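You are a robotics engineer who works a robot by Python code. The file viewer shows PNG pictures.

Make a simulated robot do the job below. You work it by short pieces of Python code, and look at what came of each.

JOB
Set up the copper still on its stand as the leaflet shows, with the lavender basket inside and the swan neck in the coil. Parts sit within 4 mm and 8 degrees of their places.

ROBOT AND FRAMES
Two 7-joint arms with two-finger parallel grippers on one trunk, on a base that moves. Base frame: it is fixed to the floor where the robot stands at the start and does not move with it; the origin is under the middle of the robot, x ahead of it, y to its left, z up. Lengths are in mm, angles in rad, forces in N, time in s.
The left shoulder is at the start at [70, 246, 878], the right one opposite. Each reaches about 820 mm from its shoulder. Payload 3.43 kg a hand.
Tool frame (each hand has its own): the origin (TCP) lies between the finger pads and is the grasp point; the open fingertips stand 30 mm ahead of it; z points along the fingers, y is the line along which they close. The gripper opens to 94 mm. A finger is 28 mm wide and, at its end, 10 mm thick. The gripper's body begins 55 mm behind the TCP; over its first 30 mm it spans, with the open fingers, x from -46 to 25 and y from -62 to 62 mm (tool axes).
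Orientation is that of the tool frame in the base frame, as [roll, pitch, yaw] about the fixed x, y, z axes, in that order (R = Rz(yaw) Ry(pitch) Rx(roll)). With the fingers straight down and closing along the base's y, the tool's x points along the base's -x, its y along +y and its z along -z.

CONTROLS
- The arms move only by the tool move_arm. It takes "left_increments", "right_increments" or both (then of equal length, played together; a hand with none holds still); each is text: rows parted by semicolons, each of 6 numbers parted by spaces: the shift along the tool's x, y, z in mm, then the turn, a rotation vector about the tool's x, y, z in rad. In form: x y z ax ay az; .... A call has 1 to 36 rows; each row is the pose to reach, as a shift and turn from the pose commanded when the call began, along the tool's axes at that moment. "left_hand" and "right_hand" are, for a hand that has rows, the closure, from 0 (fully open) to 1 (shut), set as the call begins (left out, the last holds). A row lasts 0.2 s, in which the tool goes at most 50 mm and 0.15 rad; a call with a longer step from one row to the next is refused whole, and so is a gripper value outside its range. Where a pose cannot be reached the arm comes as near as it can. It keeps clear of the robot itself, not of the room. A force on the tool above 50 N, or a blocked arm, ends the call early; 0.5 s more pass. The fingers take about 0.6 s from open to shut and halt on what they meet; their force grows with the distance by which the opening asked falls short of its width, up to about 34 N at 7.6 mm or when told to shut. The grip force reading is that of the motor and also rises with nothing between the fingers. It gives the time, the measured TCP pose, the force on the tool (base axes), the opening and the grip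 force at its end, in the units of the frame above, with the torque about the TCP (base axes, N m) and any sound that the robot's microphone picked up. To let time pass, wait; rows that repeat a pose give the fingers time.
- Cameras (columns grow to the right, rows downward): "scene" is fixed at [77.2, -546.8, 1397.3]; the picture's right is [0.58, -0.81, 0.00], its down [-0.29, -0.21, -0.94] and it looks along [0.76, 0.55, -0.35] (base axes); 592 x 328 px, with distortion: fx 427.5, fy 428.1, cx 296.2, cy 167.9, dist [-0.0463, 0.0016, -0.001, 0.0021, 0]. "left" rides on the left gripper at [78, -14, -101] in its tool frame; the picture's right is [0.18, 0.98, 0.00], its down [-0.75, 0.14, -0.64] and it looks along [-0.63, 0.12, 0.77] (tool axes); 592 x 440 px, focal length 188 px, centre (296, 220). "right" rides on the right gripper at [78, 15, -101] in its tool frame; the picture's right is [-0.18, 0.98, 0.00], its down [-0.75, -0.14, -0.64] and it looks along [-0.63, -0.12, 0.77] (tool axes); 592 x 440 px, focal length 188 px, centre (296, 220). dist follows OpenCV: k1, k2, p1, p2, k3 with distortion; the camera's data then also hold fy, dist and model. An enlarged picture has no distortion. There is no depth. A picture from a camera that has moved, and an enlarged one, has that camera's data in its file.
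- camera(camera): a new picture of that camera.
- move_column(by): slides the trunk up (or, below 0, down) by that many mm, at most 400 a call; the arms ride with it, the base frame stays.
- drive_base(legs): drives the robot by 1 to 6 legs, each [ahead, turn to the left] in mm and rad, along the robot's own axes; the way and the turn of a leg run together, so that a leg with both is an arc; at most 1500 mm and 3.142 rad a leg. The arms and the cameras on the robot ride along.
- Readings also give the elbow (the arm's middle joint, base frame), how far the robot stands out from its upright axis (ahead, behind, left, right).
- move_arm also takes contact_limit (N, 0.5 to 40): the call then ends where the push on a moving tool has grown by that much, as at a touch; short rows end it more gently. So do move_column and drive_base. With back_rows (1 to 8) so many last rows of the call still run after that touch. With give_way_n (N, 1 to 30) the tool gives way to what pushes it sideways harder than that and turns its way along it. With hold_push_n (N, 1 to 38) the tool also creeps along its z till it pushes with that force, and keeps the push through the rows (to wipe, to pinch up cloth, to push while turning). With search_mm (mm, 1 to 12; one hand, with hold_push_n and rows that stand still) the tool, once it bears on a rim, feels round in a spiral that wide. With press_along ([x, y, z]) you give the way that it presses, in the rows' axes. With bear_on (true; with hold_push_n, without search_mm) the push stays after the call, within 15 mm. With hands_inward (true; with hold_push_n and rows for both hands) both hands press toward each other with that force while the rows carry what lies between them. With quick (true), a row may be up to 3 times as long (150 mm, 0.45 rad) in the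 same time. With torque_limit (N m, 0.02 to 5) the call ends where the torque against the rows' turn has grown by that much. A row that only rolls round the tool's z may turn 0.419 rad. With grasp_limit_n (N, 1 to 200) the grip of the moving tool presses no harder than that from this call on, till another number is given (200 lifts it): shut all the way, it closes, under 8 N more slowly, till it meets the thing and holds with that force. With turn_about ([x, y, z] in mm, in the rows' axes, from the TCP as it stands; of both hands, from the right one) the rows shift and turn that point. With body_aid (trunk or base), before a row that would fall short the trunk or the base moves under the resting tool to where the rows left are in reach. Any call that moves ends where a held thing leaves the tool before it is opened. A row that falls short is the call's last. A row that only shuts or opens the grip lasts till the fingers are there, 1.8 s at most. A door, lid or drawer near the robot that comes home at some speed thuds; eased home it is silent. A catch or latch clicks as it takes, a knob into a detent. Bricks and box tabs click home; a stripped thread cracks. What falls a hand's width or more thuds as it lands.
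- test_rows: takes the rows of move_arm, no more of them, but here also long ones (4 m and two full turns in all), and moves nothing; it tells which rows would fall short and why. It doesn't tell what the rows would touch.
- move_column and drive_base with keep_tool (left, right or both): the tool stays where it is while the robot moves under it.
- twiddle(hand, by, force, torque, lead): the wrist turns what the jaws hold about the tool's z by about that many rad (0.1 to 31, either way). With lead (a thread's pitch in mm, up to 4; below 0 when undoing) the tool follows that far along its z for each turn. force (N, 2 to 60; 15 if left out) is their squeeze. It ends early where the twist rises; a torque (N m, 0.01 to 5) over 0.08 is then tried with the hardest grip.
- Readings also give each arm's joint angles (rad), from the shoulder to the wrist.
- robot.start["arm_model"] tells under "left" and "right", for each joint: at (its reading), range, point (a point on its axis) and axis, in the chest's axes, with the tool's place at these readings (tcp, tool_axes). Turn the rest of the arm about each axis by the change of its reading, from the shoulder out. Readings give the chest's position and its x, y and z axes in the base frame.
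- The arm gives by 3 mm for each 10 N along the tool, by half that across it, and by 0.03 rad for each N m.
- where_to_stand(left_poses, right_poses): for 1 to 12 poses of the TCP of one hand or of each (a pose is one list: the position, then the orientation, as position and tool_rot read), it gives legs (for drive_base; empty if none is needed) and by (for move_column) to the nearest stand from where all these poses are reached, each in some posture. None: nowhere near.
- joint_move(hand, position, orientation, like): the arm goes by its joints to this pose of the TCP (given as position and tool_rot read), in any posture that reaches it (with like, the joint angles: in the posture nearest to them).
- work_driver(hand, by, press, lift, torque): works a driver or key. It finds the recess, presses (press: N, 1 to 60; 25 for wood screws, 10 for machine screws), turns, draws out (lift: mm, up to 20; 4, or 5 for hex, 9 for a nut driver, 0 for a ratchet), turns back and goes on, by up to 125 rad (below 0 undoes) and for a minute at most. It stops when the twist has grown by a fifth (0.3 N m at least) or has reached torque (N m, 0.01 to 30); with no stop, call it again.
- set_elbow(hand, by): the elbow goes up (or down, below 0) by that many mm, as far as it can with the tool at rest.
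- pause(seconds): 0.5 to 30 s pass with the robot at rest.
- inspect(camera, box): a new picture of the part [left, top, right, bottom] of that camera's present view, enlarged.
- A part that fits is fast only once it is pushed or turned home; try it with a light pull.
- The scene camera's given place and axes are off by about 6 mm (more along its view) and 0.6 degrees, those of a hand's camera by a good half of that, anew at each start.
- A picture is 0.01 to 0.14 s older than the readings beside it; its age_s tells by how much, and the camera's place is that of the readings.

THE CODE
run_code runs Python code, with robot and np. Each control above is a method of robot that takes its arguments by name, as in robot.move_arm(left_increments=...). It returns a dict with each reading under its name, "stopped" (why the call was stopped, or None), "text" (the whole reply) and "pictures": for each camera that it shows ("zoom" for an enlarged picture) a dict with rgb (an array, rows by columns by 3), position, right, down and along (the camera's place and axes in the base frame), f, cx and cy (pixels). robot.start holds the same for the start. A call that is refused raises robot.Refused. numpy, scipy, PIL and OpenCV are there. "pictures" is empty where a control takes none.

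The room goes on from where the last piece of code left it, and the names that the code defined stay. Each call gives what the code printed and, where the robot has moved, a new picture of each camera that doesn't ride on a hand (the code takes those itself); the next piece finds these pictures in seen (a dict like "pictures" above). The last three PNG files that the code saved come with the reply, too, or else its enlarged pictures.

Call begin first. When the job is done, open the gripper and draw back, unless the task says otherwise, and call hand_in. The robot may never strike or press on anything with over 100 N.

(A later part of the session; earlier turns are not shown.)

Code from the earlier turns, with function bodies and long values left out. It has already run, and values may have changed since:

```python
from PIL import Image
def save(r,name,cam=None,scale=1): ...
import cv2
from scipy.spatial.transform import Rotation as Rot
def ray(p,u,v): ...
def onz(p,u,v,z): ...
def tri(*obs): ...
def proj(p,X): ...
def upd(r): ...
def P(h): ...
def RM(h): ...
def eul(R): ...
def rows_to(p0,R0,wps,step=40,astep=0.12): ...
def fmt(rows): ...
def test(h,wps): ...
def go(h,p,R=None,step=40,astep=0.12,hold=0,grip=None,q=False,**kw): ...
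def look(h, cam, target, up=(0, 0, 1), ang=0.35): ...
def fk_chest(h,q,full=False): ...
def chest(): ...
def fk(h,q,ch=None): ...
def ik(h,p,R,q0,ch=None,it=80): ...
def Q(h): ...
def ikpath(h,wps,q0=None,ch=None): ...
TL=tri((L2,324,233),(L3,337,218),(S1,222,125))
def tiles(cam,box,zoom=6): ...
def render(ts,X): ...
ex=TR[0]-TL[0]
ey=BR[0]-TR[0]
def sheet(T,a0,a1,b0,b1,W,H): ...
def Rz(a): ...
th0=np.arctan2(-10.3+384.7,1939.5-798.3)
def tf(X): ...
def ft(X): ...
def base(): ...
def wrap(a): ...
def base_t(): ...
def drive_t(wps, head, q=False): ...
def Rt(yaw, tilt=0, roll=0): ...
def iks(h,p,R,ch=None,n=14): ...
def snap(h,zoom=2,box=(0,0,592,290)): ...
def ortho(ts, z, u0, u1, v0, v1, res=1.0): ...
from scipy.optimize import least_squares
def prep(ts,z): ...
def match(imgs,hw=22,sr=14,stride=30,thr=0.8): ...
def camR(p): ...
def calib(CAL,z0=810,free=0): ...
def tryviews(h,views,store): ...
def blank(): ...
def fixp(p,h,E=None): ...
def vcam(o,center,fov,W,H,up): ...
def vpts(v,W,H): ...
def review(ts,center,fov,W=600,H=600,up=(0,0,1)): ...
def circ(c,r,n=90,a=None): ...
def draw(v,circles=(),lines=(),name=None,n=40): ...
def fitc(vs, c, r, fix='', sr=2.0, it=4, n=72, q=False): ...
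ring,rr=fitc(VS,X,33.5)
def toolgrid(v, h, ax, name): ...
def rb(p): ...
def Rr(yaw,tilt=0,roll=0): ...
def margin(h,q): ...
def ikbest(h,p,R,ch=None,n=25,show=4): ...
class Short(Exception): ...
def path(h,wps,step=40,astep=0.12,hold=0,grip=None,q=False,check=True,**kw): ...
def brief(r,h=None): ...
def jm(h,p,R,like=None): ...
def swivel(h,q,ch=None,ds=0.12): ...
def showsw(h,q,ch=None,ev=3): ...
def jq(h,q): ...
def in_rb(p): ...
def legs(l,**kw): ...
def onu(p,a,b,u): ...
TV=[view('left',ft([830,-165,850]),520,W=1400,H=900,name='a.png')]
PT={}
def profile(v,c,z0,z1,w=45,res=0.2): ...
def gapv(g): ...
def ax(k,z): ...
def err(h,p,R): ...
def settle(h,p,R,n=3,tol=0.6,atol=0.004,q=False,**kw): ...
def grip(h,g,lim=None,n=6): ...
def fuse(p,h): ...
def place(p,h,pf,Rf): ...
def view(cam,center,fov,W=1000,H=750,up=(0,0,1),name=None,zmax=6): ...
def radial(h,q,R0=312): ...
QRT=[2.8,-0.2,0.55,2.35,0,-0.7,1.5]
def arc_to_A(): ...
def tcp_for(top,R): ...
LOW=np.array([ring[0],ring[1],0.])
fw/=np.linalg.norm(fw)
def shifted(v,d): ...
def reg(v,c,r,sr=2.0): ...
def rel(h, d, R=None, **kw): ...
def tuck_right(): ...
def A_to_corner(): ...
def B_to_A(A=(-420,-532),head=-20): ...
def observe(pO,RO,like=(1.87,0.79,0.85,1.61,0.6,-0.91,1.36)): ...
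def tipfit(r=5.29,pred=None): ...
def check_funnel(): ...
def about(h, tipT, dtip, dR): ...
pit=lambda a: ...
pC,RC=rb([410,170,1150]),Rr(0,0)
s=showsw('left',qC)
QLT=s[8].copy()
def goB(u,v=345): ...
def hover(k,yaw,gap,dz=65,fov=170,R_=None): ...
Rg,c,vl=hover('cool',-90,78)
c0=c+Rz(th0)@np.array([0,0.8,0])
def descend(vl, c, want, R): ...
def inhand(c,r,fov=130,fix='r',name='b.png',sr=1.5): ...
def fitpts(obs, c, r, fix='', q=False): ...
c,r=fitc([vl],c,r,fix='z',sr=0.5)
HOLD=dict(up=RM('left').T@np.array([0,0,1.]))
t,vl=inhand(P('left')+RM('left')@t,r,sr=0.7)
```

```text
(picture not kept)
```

```python
def carry():
    p=P('left');pC=rb([410,170,1150])
    path('left',[(np.array([p[0],p[1],1110]),None),(pC,Rr(0,0))],step=30,q=True)
A2=(-325,-600)
carry();B_to_A(A2,-35)
observe(ft([110,-760,905]),Rt(63,85,180))
Rg=Rt(-25,0)
def tcp_at(key,pt,R): return np.array(pt)-R@HOLD[key]
p1=tcp_at('top',LOW+[0,0,938.2+84+22],Rg)
path('left',[(np.array([p1[0],p1[1],1140]),Rg),(p1,Rg)],step=25,hold=2)
v=view('right',LOW+[0,0,985],220,name='a.png',W=900,H=900)
vl=view('left',LOW+[0,0,965],170,up=-Rg[:,0],name='b.png');blank()
```

```text
radial (565, 590, 558) (487, 307, 489) chest 1212.7 left z 1151.5 elbow [ 209.3  435.2 1386.9]
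legs [[0.0, -1.51], [536.94, 0.0], [0.0, -0.06]] -> base_t [2.515, 323.327, 3.133] stop None
base_t [-214.5  235. ] -135.3 rad 318.0 stop None []
base_t [-307.4 -193.4] -89.7 rad 363.0 stop None []
legs [[0.0, -0.05], [406.97, 0.0], [0.0, 1.0]] -> base_t [-325.922, -590.842, -0.612] stop None
t=355.2 stop=None
 right pT=[  70.7 -800.1 1049.9] q=[1.82, 0.55, 0.96, 1.78, 0.58, -0.74, 1.25] F=[0.1, 0.7, -0.3] T=[0.01, 0.03, 0.02] gap=94.0 gf=0.0
t=356.7 stop=None
 right pT=[ 109.5 -758.9  905.9] q=[1.27, 0.31, 1.1, 1.32, 0.68, -0.86, 0.95] F=[-0.7, -0.1, 0.4] T=[-0.01, 0.01, -0.02] gap=94.0 gf=0.1
t=359.5 stop=None
 left pT=[ 209.7 -550.3 1048.4] q=[2.53, 1.36, 0.63, 2.12, -0.86, -1.8, 1.4] F=[-0.4, 0.1, -1.7] T=[0.0, 0.0, 0.01] gap=56.9 gf=19.8
at 359 s; pictures: scene, a.png, b.png, z.png
```

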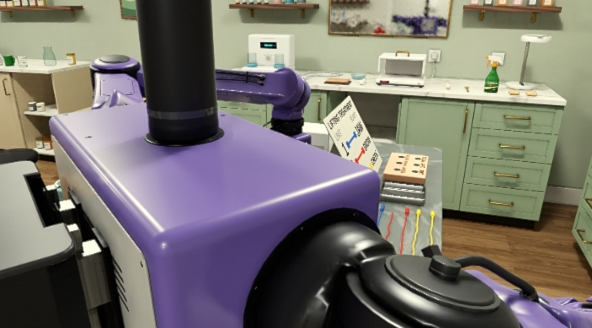

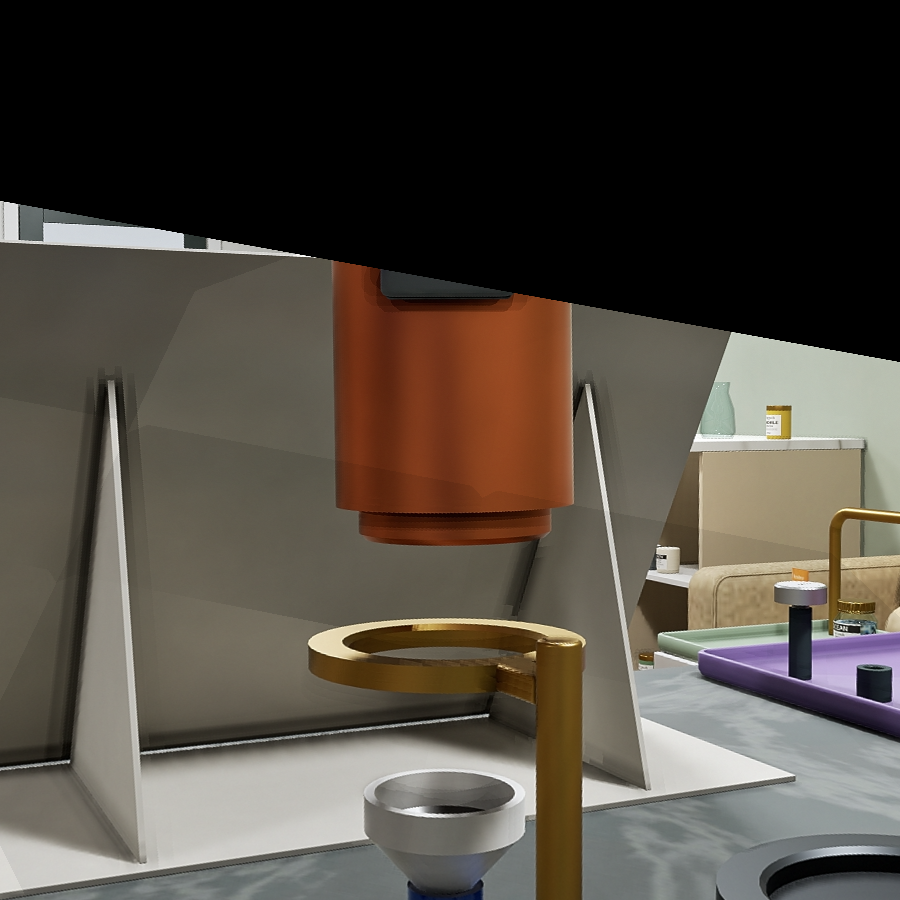

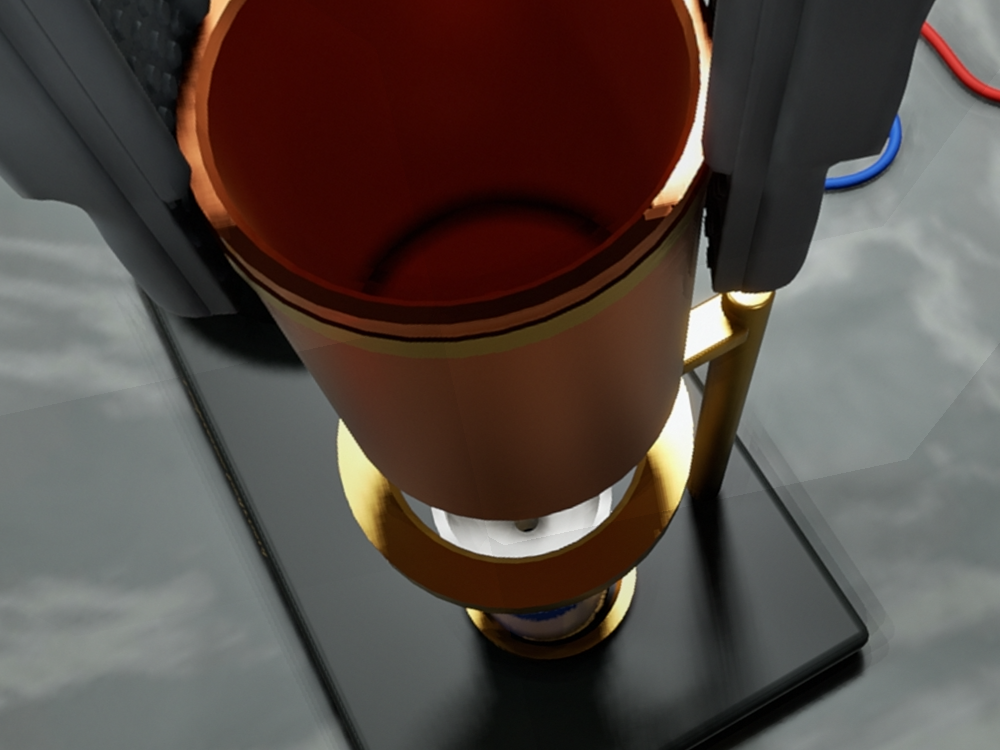

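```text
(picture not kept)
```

```python
def lat(v,u,w,ref):
    # lateral offset (mm, along the view's level right vector) and height of pixel (u,w) in the upright plane through ref
    o,d=ray(v,u,w);n=np.array(ref,float)-o;n[2]=0;n/=np.linalg.norm(n);rt=np.cross(n,[0,0,1])
    X=o+d*((np.array(ref)-o)@n)/(d@n);return float((X-ref)@rt),float(X[2]),rt
v2,vl2=reg(v,ring,34),reg(vl,ring,34)
cb,rb_=fitpts([(v2,[(336,505),(573,503),(455,513)]),(vl2,[(500,520),(400,489),(620,484)])],LOW+[0,0,969],29.1,fix='r')
cf,rf_=fitpts([(v2,[(359,533),(551,533),(455,545)])],cb-[0,0,7],23.4,fix='r')
print(lat(v2,359,525,ring)[:2],lat(v2,551,525,ring)[:2],lat(v2,332,262,ring)[:2],lat(v2,336,505,ring)[:2],lat(v2,570,305,ring)[:2],lat(v2,573,503,ring)[:2])
top=vl2['tp']+vl2['tR']@HOLD['top'];print('top',tf(top),'tool tilt',Rz(-th0)@vl2['tR'][:,2]*1000)
a=draw(v2,[(cb,29.1),(ring,34)]);b=draw(vl2,[(cb,29.1),(ring,34),(top,29.1)])
Image.fromarray(np.hstack([a[150:],b])).save('a.png');blank()
```

```text
reg [ 0.7 -0.3 -0.2]
  reg [ 1.1 -0.4  0.4]
pts fit [212.23, -552.28, 969.1] 29.1 1.94
pts fit [206.35, -561.75, 965.21] 23.4 0.0
(-21.539983484420745, 966.4042997939558) (25.48208122917301, 966.395010292532) (-27.97406282408831, 1030.5528436178538) (-27.157787935756122, 971.3111653782329) (29.987019280452383, 1020.1284220640886) (30.856535181531104, 971.792189932484)
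top [ 211.4 -551.1 1047. ] tool tilt [   -0.6    -0.4 -1000. ]
at 359 s; pictures: a.png, z.png
```

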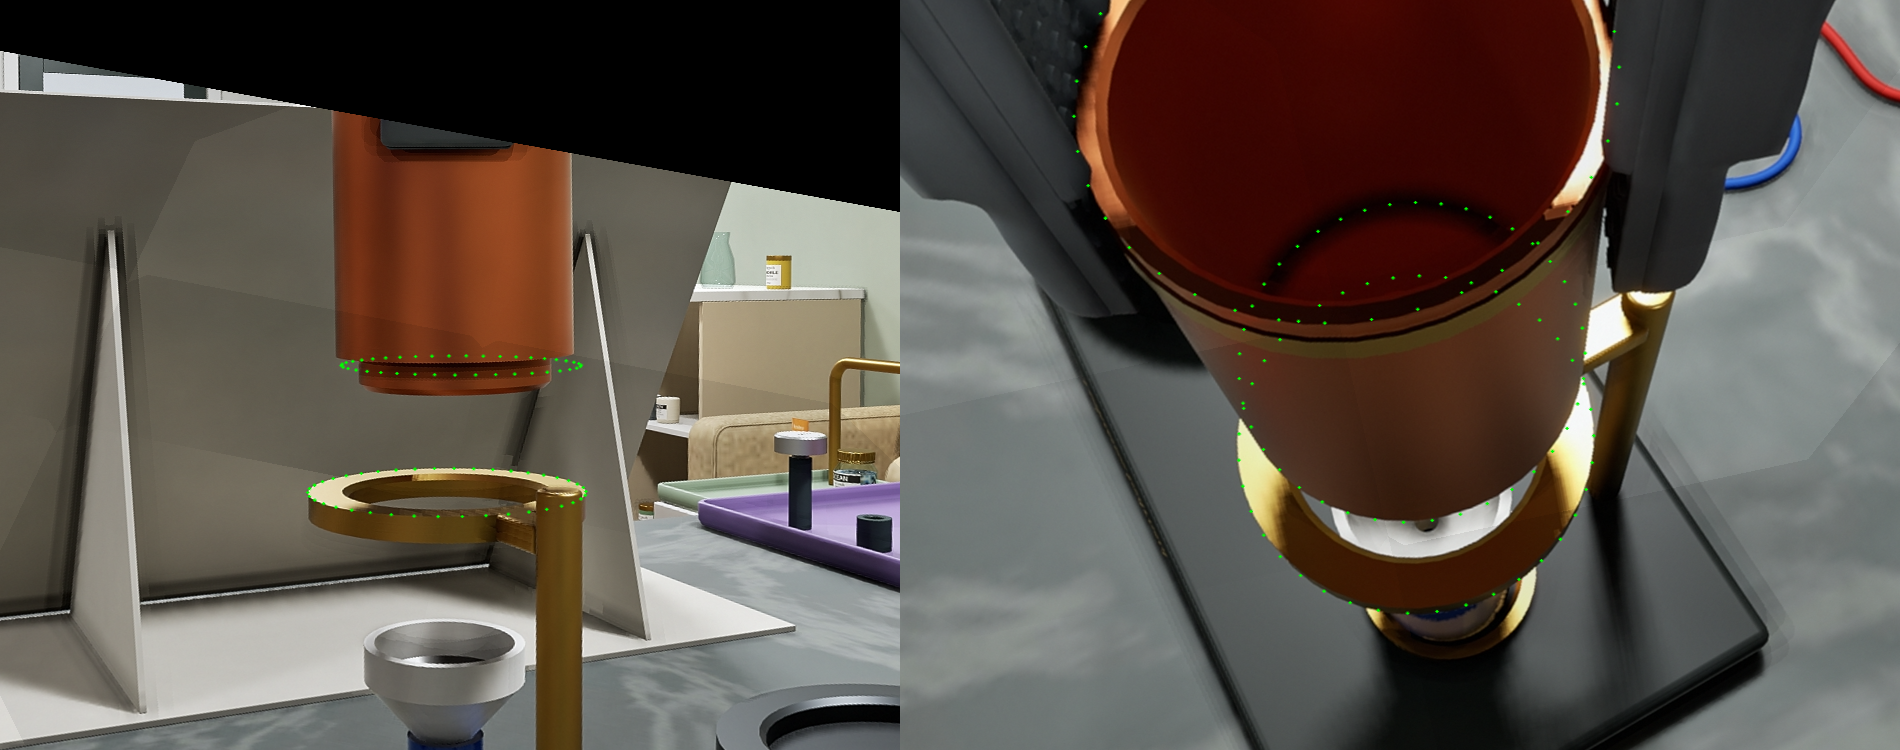

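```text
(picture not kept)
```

```python
def silh(v,c,r,z0,z1,sr=2.5,n=14,ref=None,sides=(-1,1)):
    # silhouette of an upright cylinder: returns lateral offset of its axis from ref at z0 and z1, and its radius
    ref=np.array(c if ref is None else ref,float);g=cv2.GaussianBlur(v['rgb'].astype(np.float32),(0,0),1.0)
    n_=ref-v['position'];n_[2]=0;D=np.linalg.norm(n_);n_/=D;rt=np.cross(n_,[0,0,1]);c0=(np.array(c)-ref)@rt
    zs=np.linspace(z0,z1,n);s=np.linspace(-sr,sr,51);out=[]
    re=r*D/np.sqrt(D*D-r*r)
    for sg in sides:
        X=np.array([ref[0],ref[1],0])+(c0+sg*re+s)[None,:,None]*rt+zs[:,None,None]*np.array([0,0,1.])
        uv=(proj(v,X.reshape(-1,3)).reshape(n,51,2)-.5).astype(np.float32)
        pr=cv2.remap(g,uv[...,0],uv[...,1],cv2.INTER_CUBIC);gr=np.linalg.norm(np.gradient(pr,axis=1),axis=2);gr/=gr.max(1,keepdims=True)+1e-6
        best=(-1,0,0)
        for a in range(51):
            for b in range(max(0,a-16),min(51,a+17)):
                sc=gr[np.arange(n),np.round(np.linspace(a,b,n)).astype(int)].sum()
                if sc>best[0]: best=(sc,a,b)
        out.append(c0+sg*re+s[list(best[1:])])
    out=np.array(out);mid=out.mean(0);rad=(out[-1]-out[0]).mean()/2*r/re
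    print('  silh: offset at z0 %.2f, at z1 %.2f, r %.2f'%(mid[0],mid[1],rad),'rt',(Rz(-th0)@rt).round(2).tolist())
    return mid,rt
m,rtR=silh(v2,top,29.1,975,1015,ref=ring)
m2,rtL=silh(vl2,top,29.1,975,1010,ref=ring)
HOLD['tip']=vl2['tR'].T@(np.array([ring[0],ring[1],963.5])+1.9*rtR+1.1*rtL-vl2['tp']);print(HOLD['tip'])
def lean(rt,a): return Rot.from_rotvec(np.cross([0,0,1.],rt)*a).as_matrix()   # tips the top toward rt by a rad
p,R=about('left',HOLD['tip'],-1.9*rtR-1.1*rtL+[0,0,-22],lean(rtR,0.012))
r=go('left',p,R,step=4,contact_limit=3,hold=2)
v=view('right',LOW+[0,0,960],130,W=900,H=750);vl=view('left',LOW+[0,0,955],130,up=-Rg[:,0],W=900,H=750)
v2,vl2=reg(v,ring,34),reg(vl,ring,34)
silh(v2,ring,29.1,953,985);silh(vl2,ring,29.1,953,985)
Image.fromarray(np.hstack([draw(v2,[(ring,34)]),draw(vl2,[(ring,34)])])).save('a.png');blank()
```

```text
silh: offset at z0 1.96, at z1 1.36, r 29.05 rt [0.91, -0.4, 0.0]
  silh: offset at z0 2.30, at z1 2.10, r 28.04 rt [-0.21, -0.98, 0.0]
[-0.4  0.4 85.7]
t=361.2 stop=None
 left pT=[ 209.4 -549.4 1025.3] q=[2.48, 1.36, 0.61, 2.13, -0.92, -1.74, 1.38] F=[0.3, -0.3, -1.5] T=[0.0, 0.02, 0.02] gap=56.9 gf=20.4
  reg [ 0.6 -0.3 -0.2]
  reg [ 0.1 -0.4  0.1]
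  silh: offset at z0 -1.00, at z1 -1.05, r 28.98 rt [0.91, -0.41, 0.0]
  silh: offset at z0 0.65, at z1 0.50, r 28.89 rt [-0.23, -0.97, 0.0]
at 361 s; pictures: scene, a.png, z.png
```

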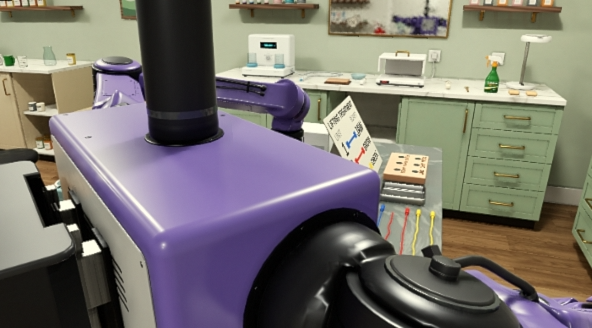

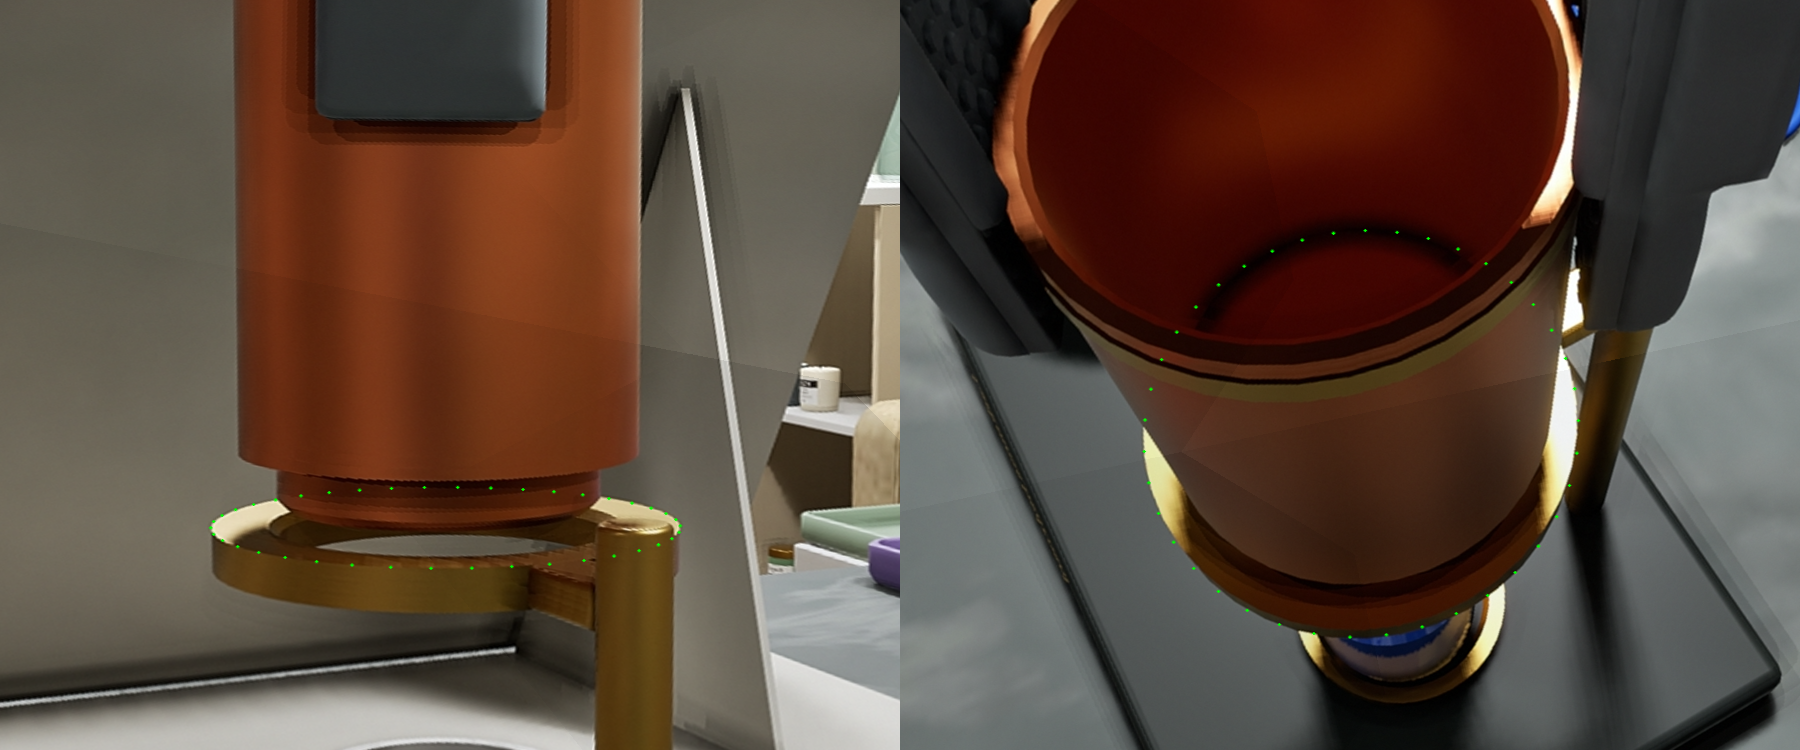

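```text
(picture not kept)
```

```python
def solve_off(oR,rtR,oL,rtL):
    A=np.array([rtR[:2],rtL[:2]]);return np.r_[np.linalg.solve(A,[oR,oL]),0]
def lower(d,depth,lim=3,step=1.5):
    p=P('left');r=path('left',[(p+d+[0,0,-1],None),(p+d+[0,0,-depth],None)],step=step,contact_limit=lim,q=True)
    r=upd(robot.pause(seconds=0.8));print('moved',Rz(-th0)@(P('left')-p));brief(r,'left')
lower(-solve_off(-1.0,rtR,0.6,rtL),15)
v=view('right',LOW+[0,0,960],130,W=900,H=750,name='a.png');v2=reg(v,ring,34);silh(v2,ring,29.1,945,975);blank()
```

```text
t=364.0 stop=stopped in row 12 (left hand): the force on the tool changed by as much as was asked; the commanded pose now lies on the row's line, as far along as the tool got
 left pT=[ 210.9 -547.9 1013.8] q=[2.46, 1.36, 0.6, 2.12, -0.95, -1.7, 1.36] F=[-0.7, -0.3, -1.9] T=[0.0, 0.02, 0.0] gap=56.9 gf=20.2
  # stopped in row 12 (left hand): the force on the tool changed by as much as was asked; the commanded pose now lies on the row's line, as far along as the tool got
moved [  1.5   1.5 -11.4]
t=364.8 stop=None
 left pT=[ 210.9 -547.9 1013.9] q=[2.46, 1.36, 0.6, 2.12, -0.95, -1.7, 1.36] F=[-0.1, -0.8, -2.4] T=[-0.03, 0.06, -0.01] gap=56.9 gf=20.2
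  reg [ 0.7 -0.3 -0.1]
  silh: offset at z0 0.45, at z1 0.55, r 28.80 rt [0.91, -0.41, 0.0]
at 365 s; pictures: scene, a.png, z.png
```

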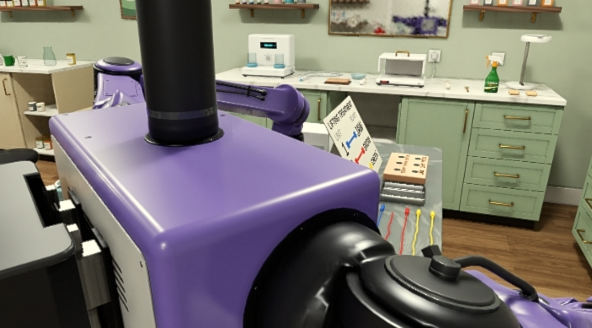

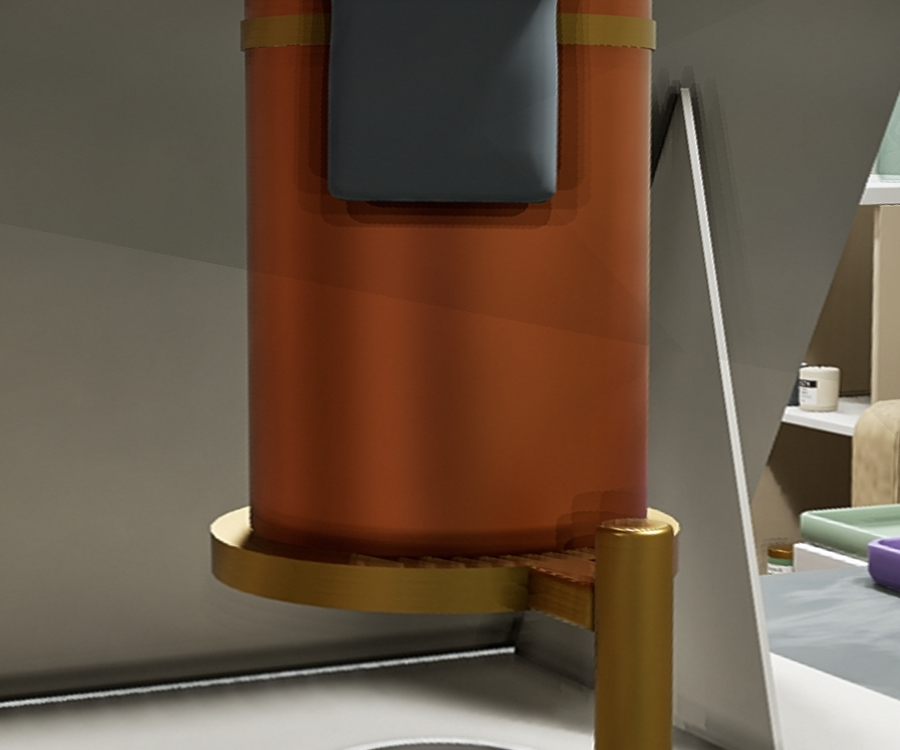

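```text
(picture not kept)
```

```python
grip('left',gapv(78),n=5)
rel('left',[0,0,75],step=10,contact_limit=4,hold=1)
go('right',ft([100,-770,975]),Rt(63,88,180),hold=1,q=True)
v=view('right',LOW+[0,0,975],170,W=800,H=800)
go('left',LOW+[0,0,1100]+50*fw,Rg,hold=1,q=True)
vl=view('left',LOW+[0,0,1000],110,up=-Rg[:,0],W=800,H=800)
v2=reg(v,ring,34);silh(v2,ring,29.1,945,1000)
COOL,rc=fitc([v2,vl],LOW+[0,0,1013.8],29.1,sr=1.5)
Image.fromarray(np.hstack([draw(v2,[(COOL,rc)]),draw(vl,[(COOL,rc)])])).save('a.png');blank()
```

```text
t=366.2 stop=None
 left pT=[ 211.1 -547.9 1013.8] q=[2.46, 1.36, 0.6, 2.12, -0.95, -1.7, 1.35] F=[0.8, -0.3, -0.4] T=[0.0, 0.02, 0.01] gap=77.9 gf=0.0
t=369.8 stop=None
 left pT=[ 210.6 -547.6 1089.5] q=[2.65, 1.34, 0.63, 2.1, -0.7, -1.92, 1.44] F=[0.5, 0.2, -0.1] T=[0.0, -0.03, -0.02] gap=77.9 gf=0.0
  reg [-0.1 -0.1 -0.3]
  silh: offset at z0 0.35, at z1 0.20, r 28.73 rt [0.91, -0.41, 0.0]
fit [210.1, -549.43, 1013.35] r 28.92 n 133 med 0.09
at 372 s; pictures: scene, a.png, z.png
```

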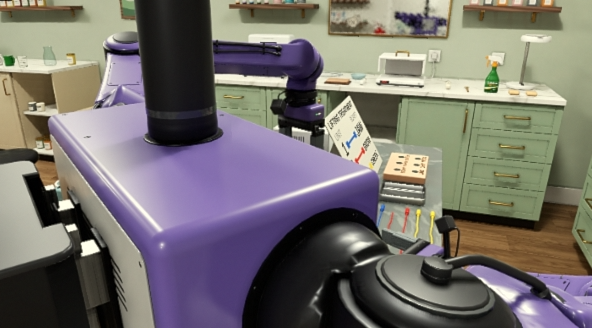

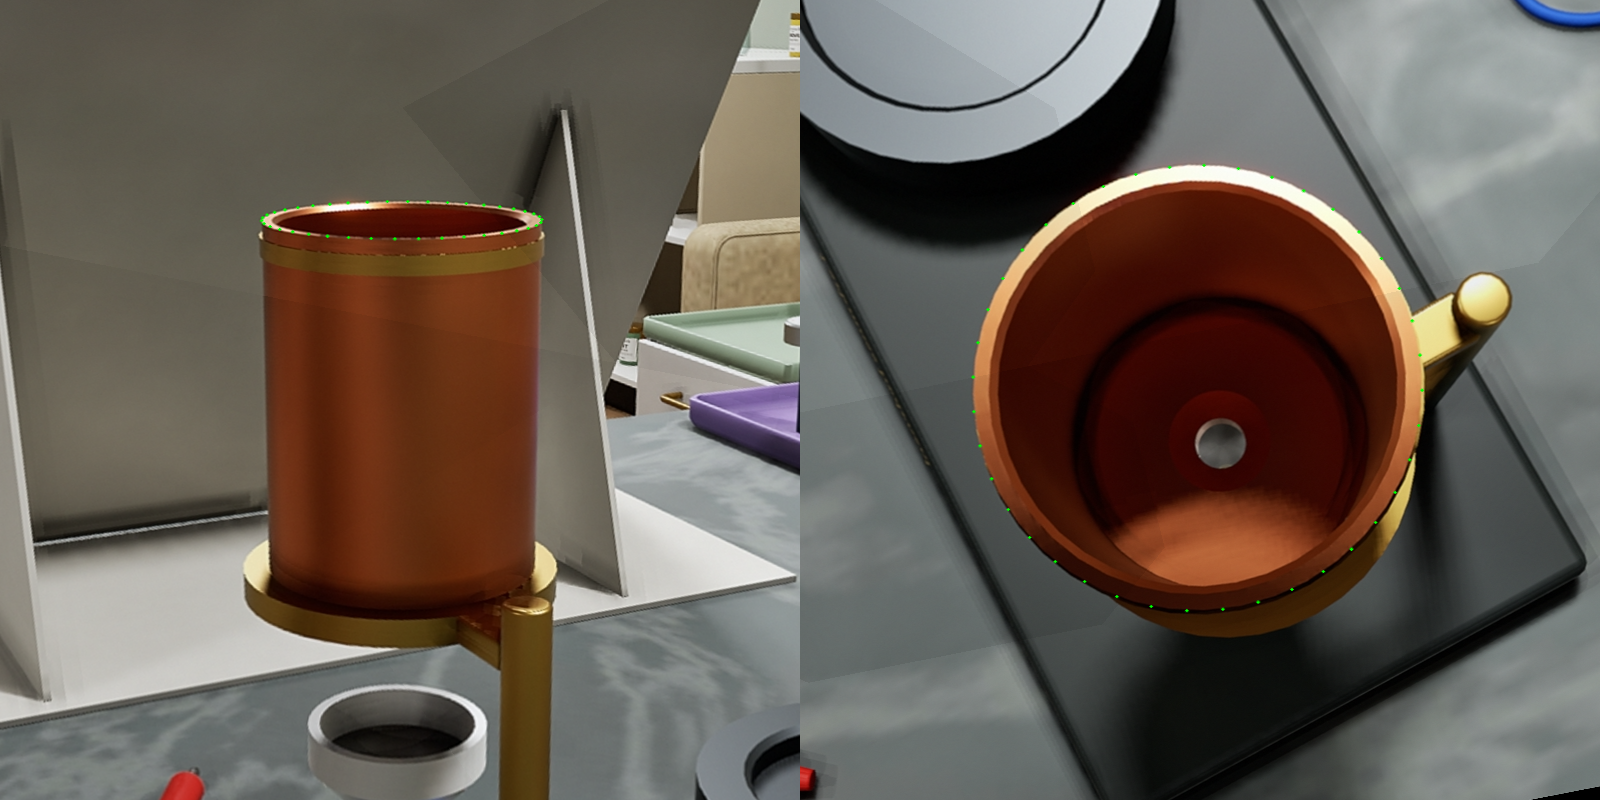

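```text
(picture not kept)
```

```python
def leave_A():
    p=P('left');pC=rb([410,170,1150])
    zz=max(p[2],1150)
    path('left',[(np.array([p[0],p[1],zz]),None),(np.array([pC[0],pC[1],zz]),Rr(0,0)),(pC,Rr(0,0))],step=35,q=True)
    tuck_right();A_to_corner()
leave_A();goB(440)
print(tf(P('right')),RM('right')[:,0])
go('right',ft([215,-5,975]),Rt(-100,20),hold=2)
pan=TL[0]+0.87*ex+0.84*ey
v=view('right',pan,110,W=1200,H=900,up=-ey,name='a.png');blank()
```

```text
t=377.6 stop=None
 right pT=[-152.  -858.1  983.5] q=[2.78, -0.17, 0.55, 2.35, -0.06, -0.7, 1.55] F=[-0.6, -0.1, -0.2] T=[0.05, -0.02, 0.01] gap=94.0 gf=0.1
radial (565, 592, 559) (483, 306, 485) chest 1212.2 left z 1148.4 elbow [ 210.3  433.2 1384. ]
legs [[0.0, -0.99], [-391.02, 0.0], [0.0, 0.03]] -> base_t [-311.653, -198.647, -1.571] stop None
base_t [-222.8  219.4] -135.3 rad 313.0 stop None []
base_t [  3.6 307.7] 179.9 rad 308.0 stop None []
legs [[0.0, 0.09], [-437.99, 0.0], [0.0, 1.49]] -> base_t [444.504, 351.764, -1.564] stop None
[327.1  57.1 985.1] [0.3 1.  0. ]
Traceback (most recent call last):
  File "code75", line 9, in <module>
    go('right',ft([215,-5,975]),Rt(-100,20),hold=2)
    ~~^^^^^^^^^^^^^^^^^^^^^^^^^^^^^^^^^^^^^^^^^^^^^
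  File "code4", line 39, in go
    return path(h,[(p,R)],step,astep,hold,grip,q,**kw)
  File "code26", line 9, in path
    if 'every row is in reach' not in t: raise Short(t)
                                         ^^^^^^^^^^^^^^
Short: right hand would fall short: row 3, 4, 5, 6, 7 (row 3: joint 4 at its end (1 is at the shoulder); short by 5.0 mm and 0.035 rad; the last pose is in reach with the trunk moved by -200.0 mm; with body_aid the robot looks for a place from which the rows are in reach)
at 398 s; pictures: scene
```

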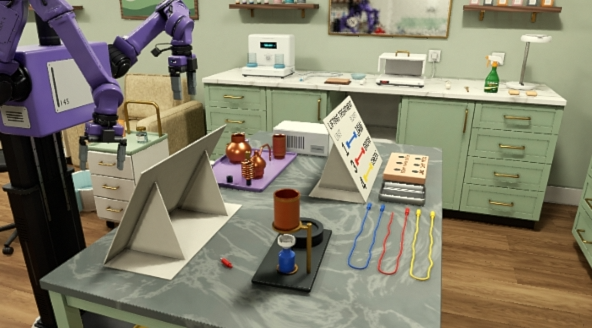

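```python
go('right',ft([210,-55,960]),Rt(-105,10),hold=2)
pan=TL[0]+0.87*ex+0.84*ey
v=view('right',pan,130,W=1200,H=900,up=-ey,name='a.png');blank()
```

```text
t=400.7 stop=None
 right pT=[209.8 -56.8 959.9] q=[2.64, 0.03, 0.08, 2.3, -0.56, -0.24, 0.98] F=[0.4, -0.1, 0.3] T=[0.0, 0.05, -0.01] gap=94.0 gf=0.0
at 401 s; pictures: scene, a.png, z.png
```

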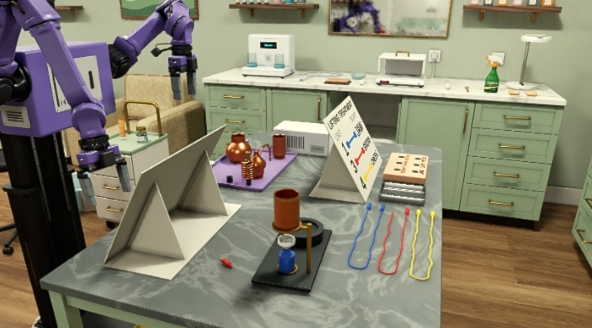

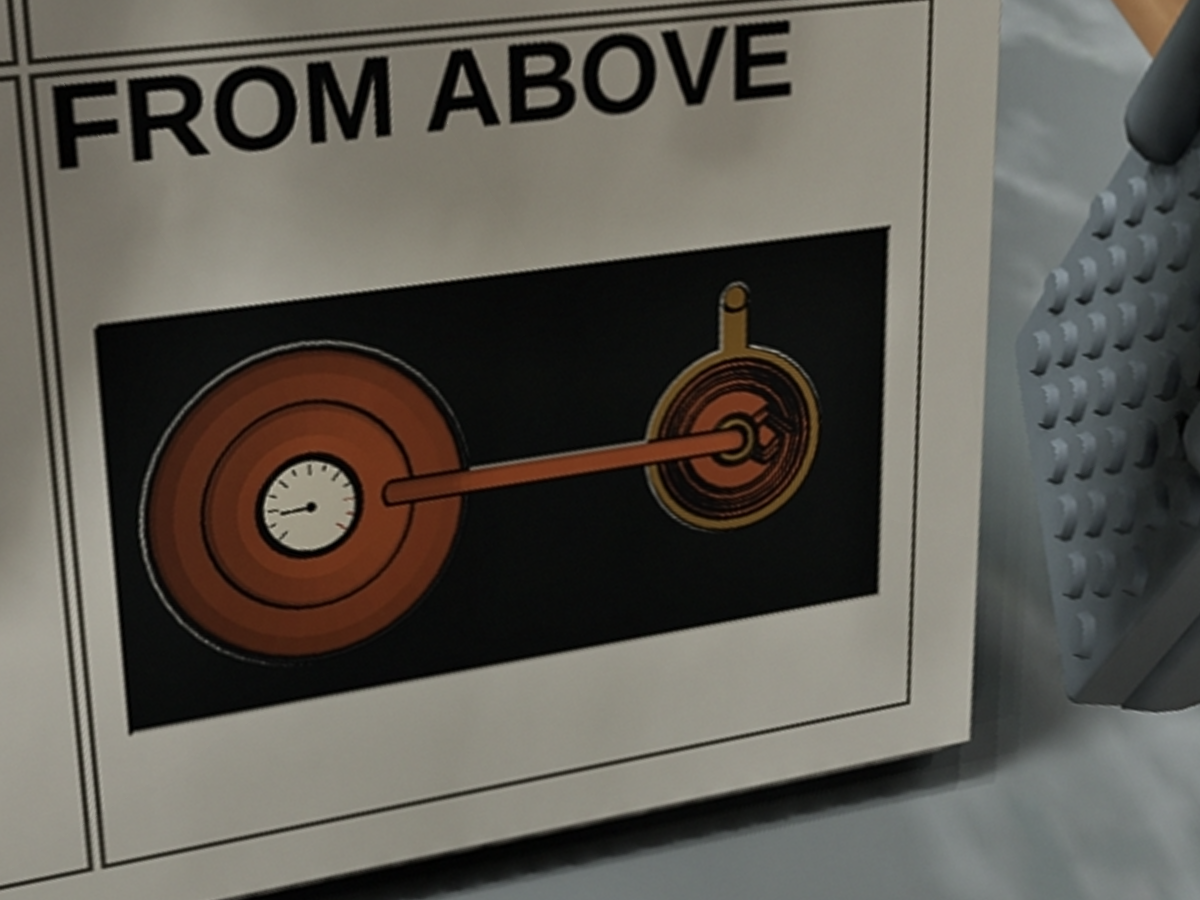

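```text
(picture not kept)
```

```python
H_=cv2.getPerspectiveTransform(np.float32([[97,326],[889,227],[877,594],[131,734]]),np.float32([[0,0],[1410,0],[1410,750],[0,750]]))
lf=cv2.warpPerspective(v['rgb'],H_,(1410,750),flags=cv2.INTER_CUBIC)
lf=(255*(lf/255.)**0.6).astype(np.uint8)
Image.fromarray(lf).save('a.png')
go('right',ft([300,20,990]),Rt(-105,0),q=True);jq('right',QRT)
Rg=Rt(-90,0)
go('left',ax('coil',1030)+Rz(th0)@np.array([14,-78,0]),Rg,hold=2)
vl=view('left',ax('coil',900),120,up=Rz(th0)@np.array([0,-1.,0]),W=800,H=800)
o=ortho(vl['ts'],892,681.4-40,681.4+40,-244.1-40,-244.1+40,0.1)[::-1,::-1]
Image.fromarray(np.hstack([vl['rgb'],o[:800,:800]])).save('b.png');blank()
```

```text
t=403.3 stop=None
 right pT=[325.7  54.3 986.9] q=[2.79, -0.19, 0.55, 2.35, -0.02, -0.71, 1.53] F=[0.3, 0.4, 0.3] T=[0.03, 0.0, 0.0] gap=94.0 gf=0.0
t=405.7 stop=None
 left pT=[ 695.7 -319.4 1029.4] q=[1.82, 0.35, 0.95, 0.76, -0.52, -1.67, 0.79] F=[0.8, 1.2, -0.6] T=[0.02, -0.01, -0.01] gap=77.9 gf=0.0
at 406 s; pictures: scene, a.png, b.png, z.png
```

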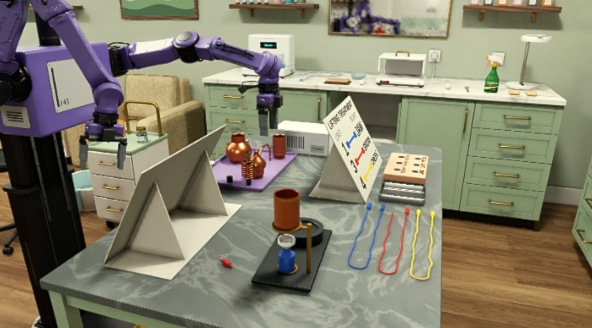

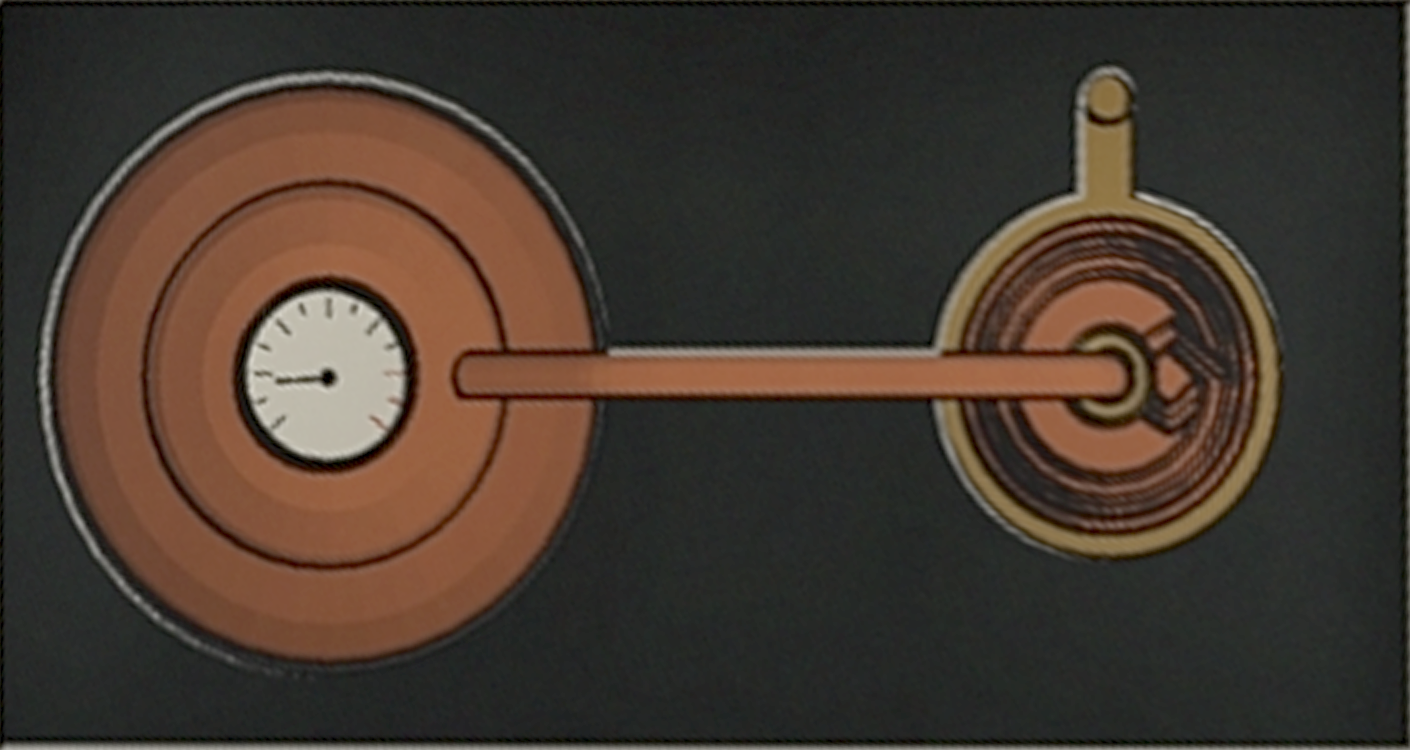

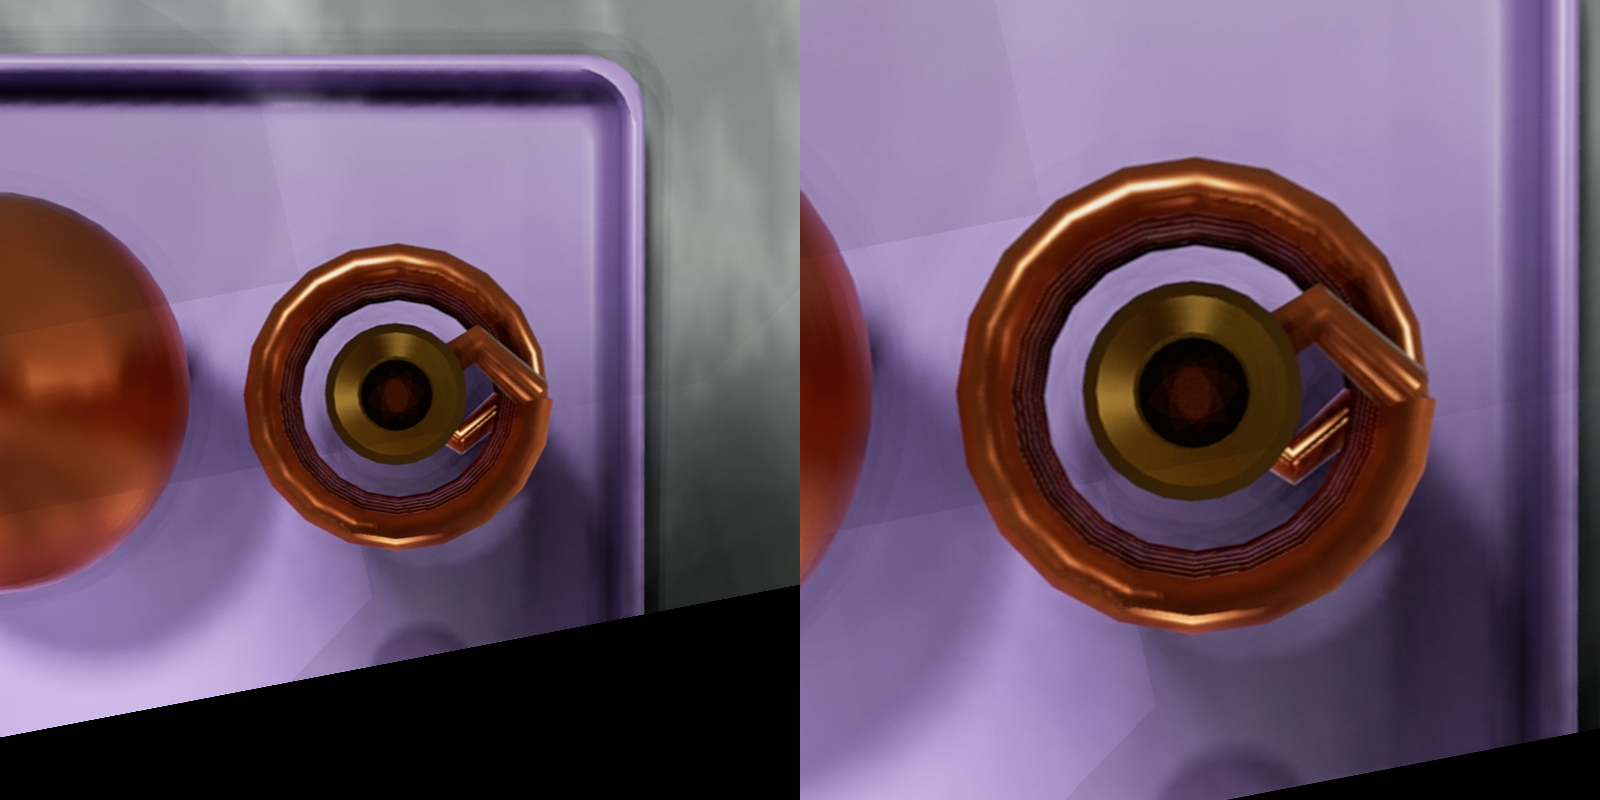

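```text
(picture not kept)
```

```python
c,r=fitc([vl]+TV[:2],*PT['coil'],sr=1.0);c,r=fitc([vl],c,9.2,fix='z',sr=0.8);PT['coil']=(c,r)
Rg,c,vl=hover('coil',-28.3,40,dz=60,fov=110)
```

```text
fit [681.55, -244.02, 925.37] r 8.8 n 172 med 0.18
fit [681.88, -244.81, 925.37] r 9.43 n 70 med 0.04
t=408.6 stop=None
 left pT=[ 681.  -246.8  985.8] q=[2.05, 0.48, 0.67, 1.33, -0.58, -1.28, 1.93] F=[-0.1, -0.5, 0.0] T=[-0.01, -0.01, 0.01] gap=40.1 gf=0.0
fit [682.14, -243.8, 925.37] r 9.43 n 72 med 0.08
fit [681.46, -243.6, 926.82] r 9.43 n 72 med 0.03
in tool [ 0.5  2.7 60. ]
at 409 s; pictures: scene, a.png, z.png
```

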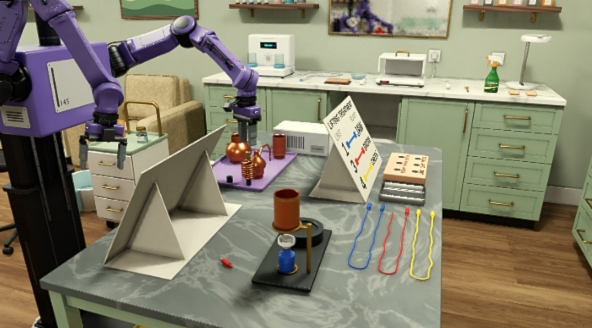

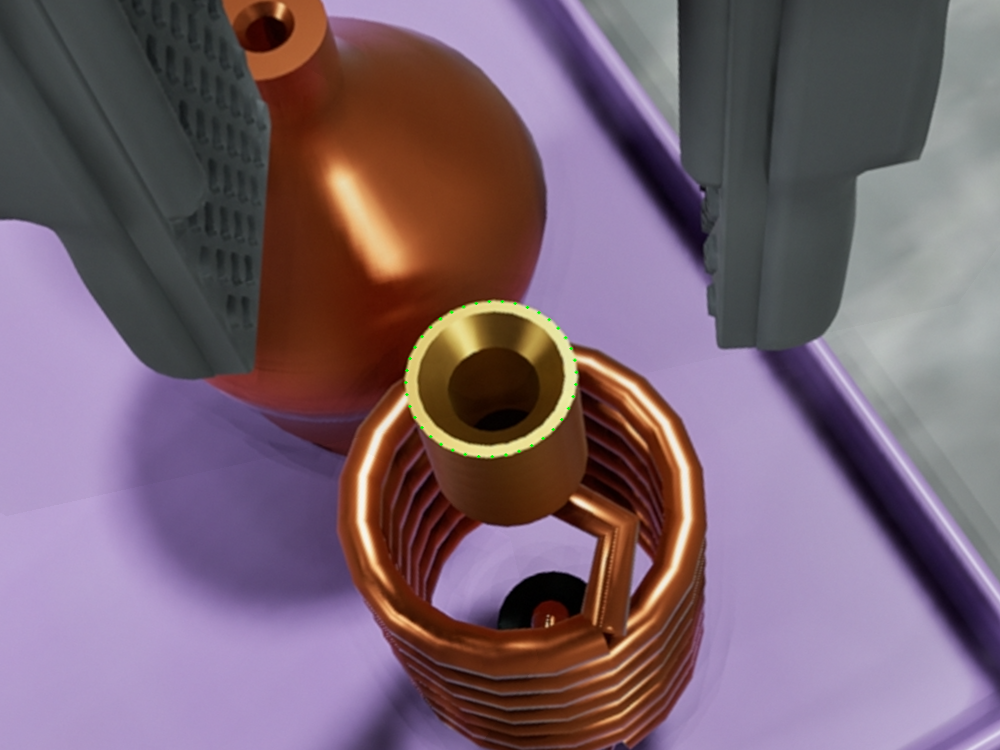

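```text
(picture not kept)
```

```python
PT['coil']=(c,9.5)
descend(vl,c,[0,0,9.5],Rg)
def trim_close(k,force,tol=0.5,fov=80,sr=1.5):
    t,vl=inhand(*PT[k],fov=fov,name='a.png',sr=sr)
    for i in range(2):
        if abs(t[1])<tol: break
        rel('left',RM('left')@np.array([0,t[1],0]),hold=2,q=True)
        t,vl=inhand(vl['tp']+vl['tR']@t,PT[k][1],fov=fov,name='a.png',sr=min(sr,1.0))
    grip('left',1.0,force,n=8)
    HOLD.clear();HOLD['up']=RM('left').T@np.array([0,0,1.])
    t,vl=inhand(P('left')+RM('left')@(t*[1,0,1]),PT[k][1],fov=fov,name='a.png',sr=sr);HOLD['top']=t
trim_close('coil',25);blank()
```

```text
t=411.6 stop=None
 left pT=[ 682.2 -244.7  934.5] q=[1.94, 0.46, 0.66, 1.3, -0.63, -1.2, 1.91] F=[0.5, -0.7, 0.3] T=[0.02, 0.01, 0.02] gap=40.1 gf=0.0
fit [687.98, -245.47, 916.8] r 9.5 n 56 med 0.11
in tool [-5.68, 1.95, 18.47]
fit [688.15, -245.77, 916.5] r 9.5 n 57 med 0.09
in tool [-6.92, -0.98, 18.13]
fit [688.49, -245.05, 916.62] r 9.5 n 50 med 0.07
in tool [-5.95, 0.84, 17.79]
t=415.6 stop=None
 left pT=[ 681.8 -244.3  935.8] q=[1.95, 0.46, 0.66, 1.3, -0.63, -1.2, 1.91] F=[-1.2, 0.6, 0.3] T=[-0.02, 0.0, 0.03] gap=17.2 gf=20.3
fit [687.51, -245.44, 916.29] r 9.5 n 47 med 0.07
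in tool [-5.85, 1.04, 19.79]
at 416 s; pictures: scene, a.png, z.png
```

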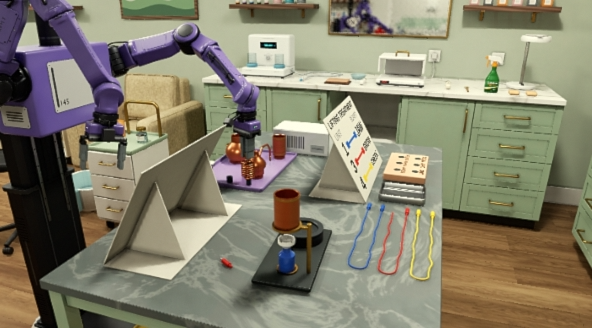

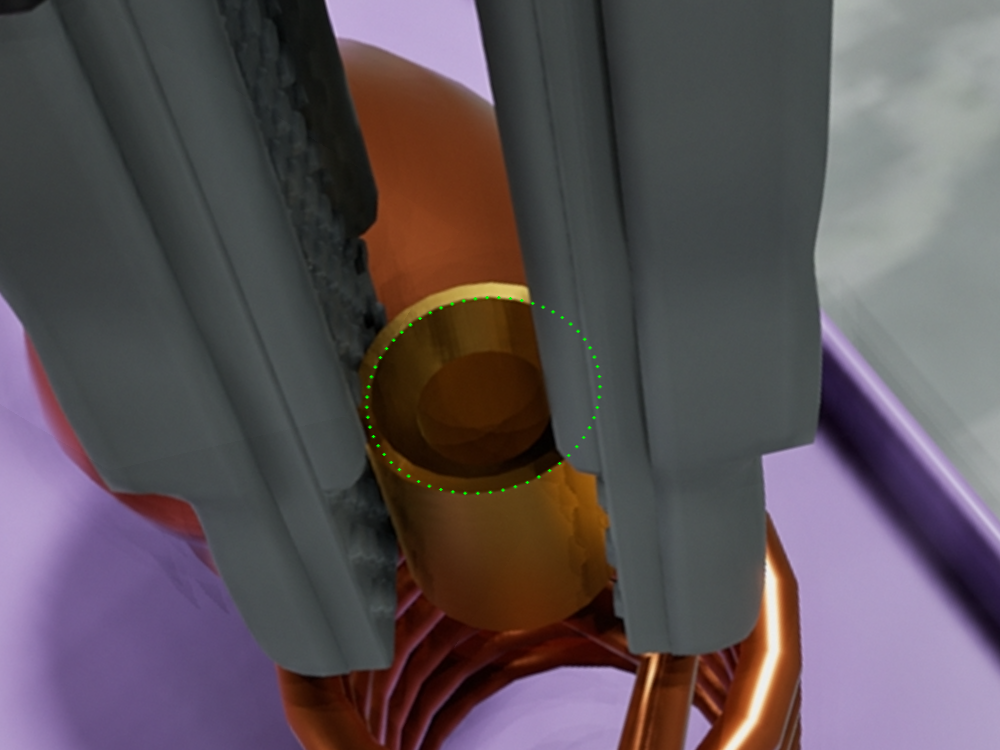

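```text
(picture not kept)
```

```python
c,r=fitpts([(vl if False else view('left',P('left')+RM('left')@np.array([0,0,9.5]),80,up=-RM('left')[:,0],name='b.png'),[(500,290)])],P('left'),9.5,fix='xyr',q=True)
HOLD['top']=np.array([0,0,9.8])
r_=rel('left',[0,0,55],step=3,contact_limit=5,hold=3)
vs=view('scene',P('left')-[0,0,80],190,W=800,H=900,name='a.png');blank()
```

```text
t=420.2 stop=None
 left pT=[ 682.9 -243.1  990.7] q=[2.06, 0.48, 0.67, 1.34, -0.57, -1.3, 1.94] F=[-0.8, 0.4, -1.3] T=[-0.01, -0.02, -0.01] gap=17.2 gf=20.6
at 420 s; pictures: scene, b.png, a.png, z.png
```

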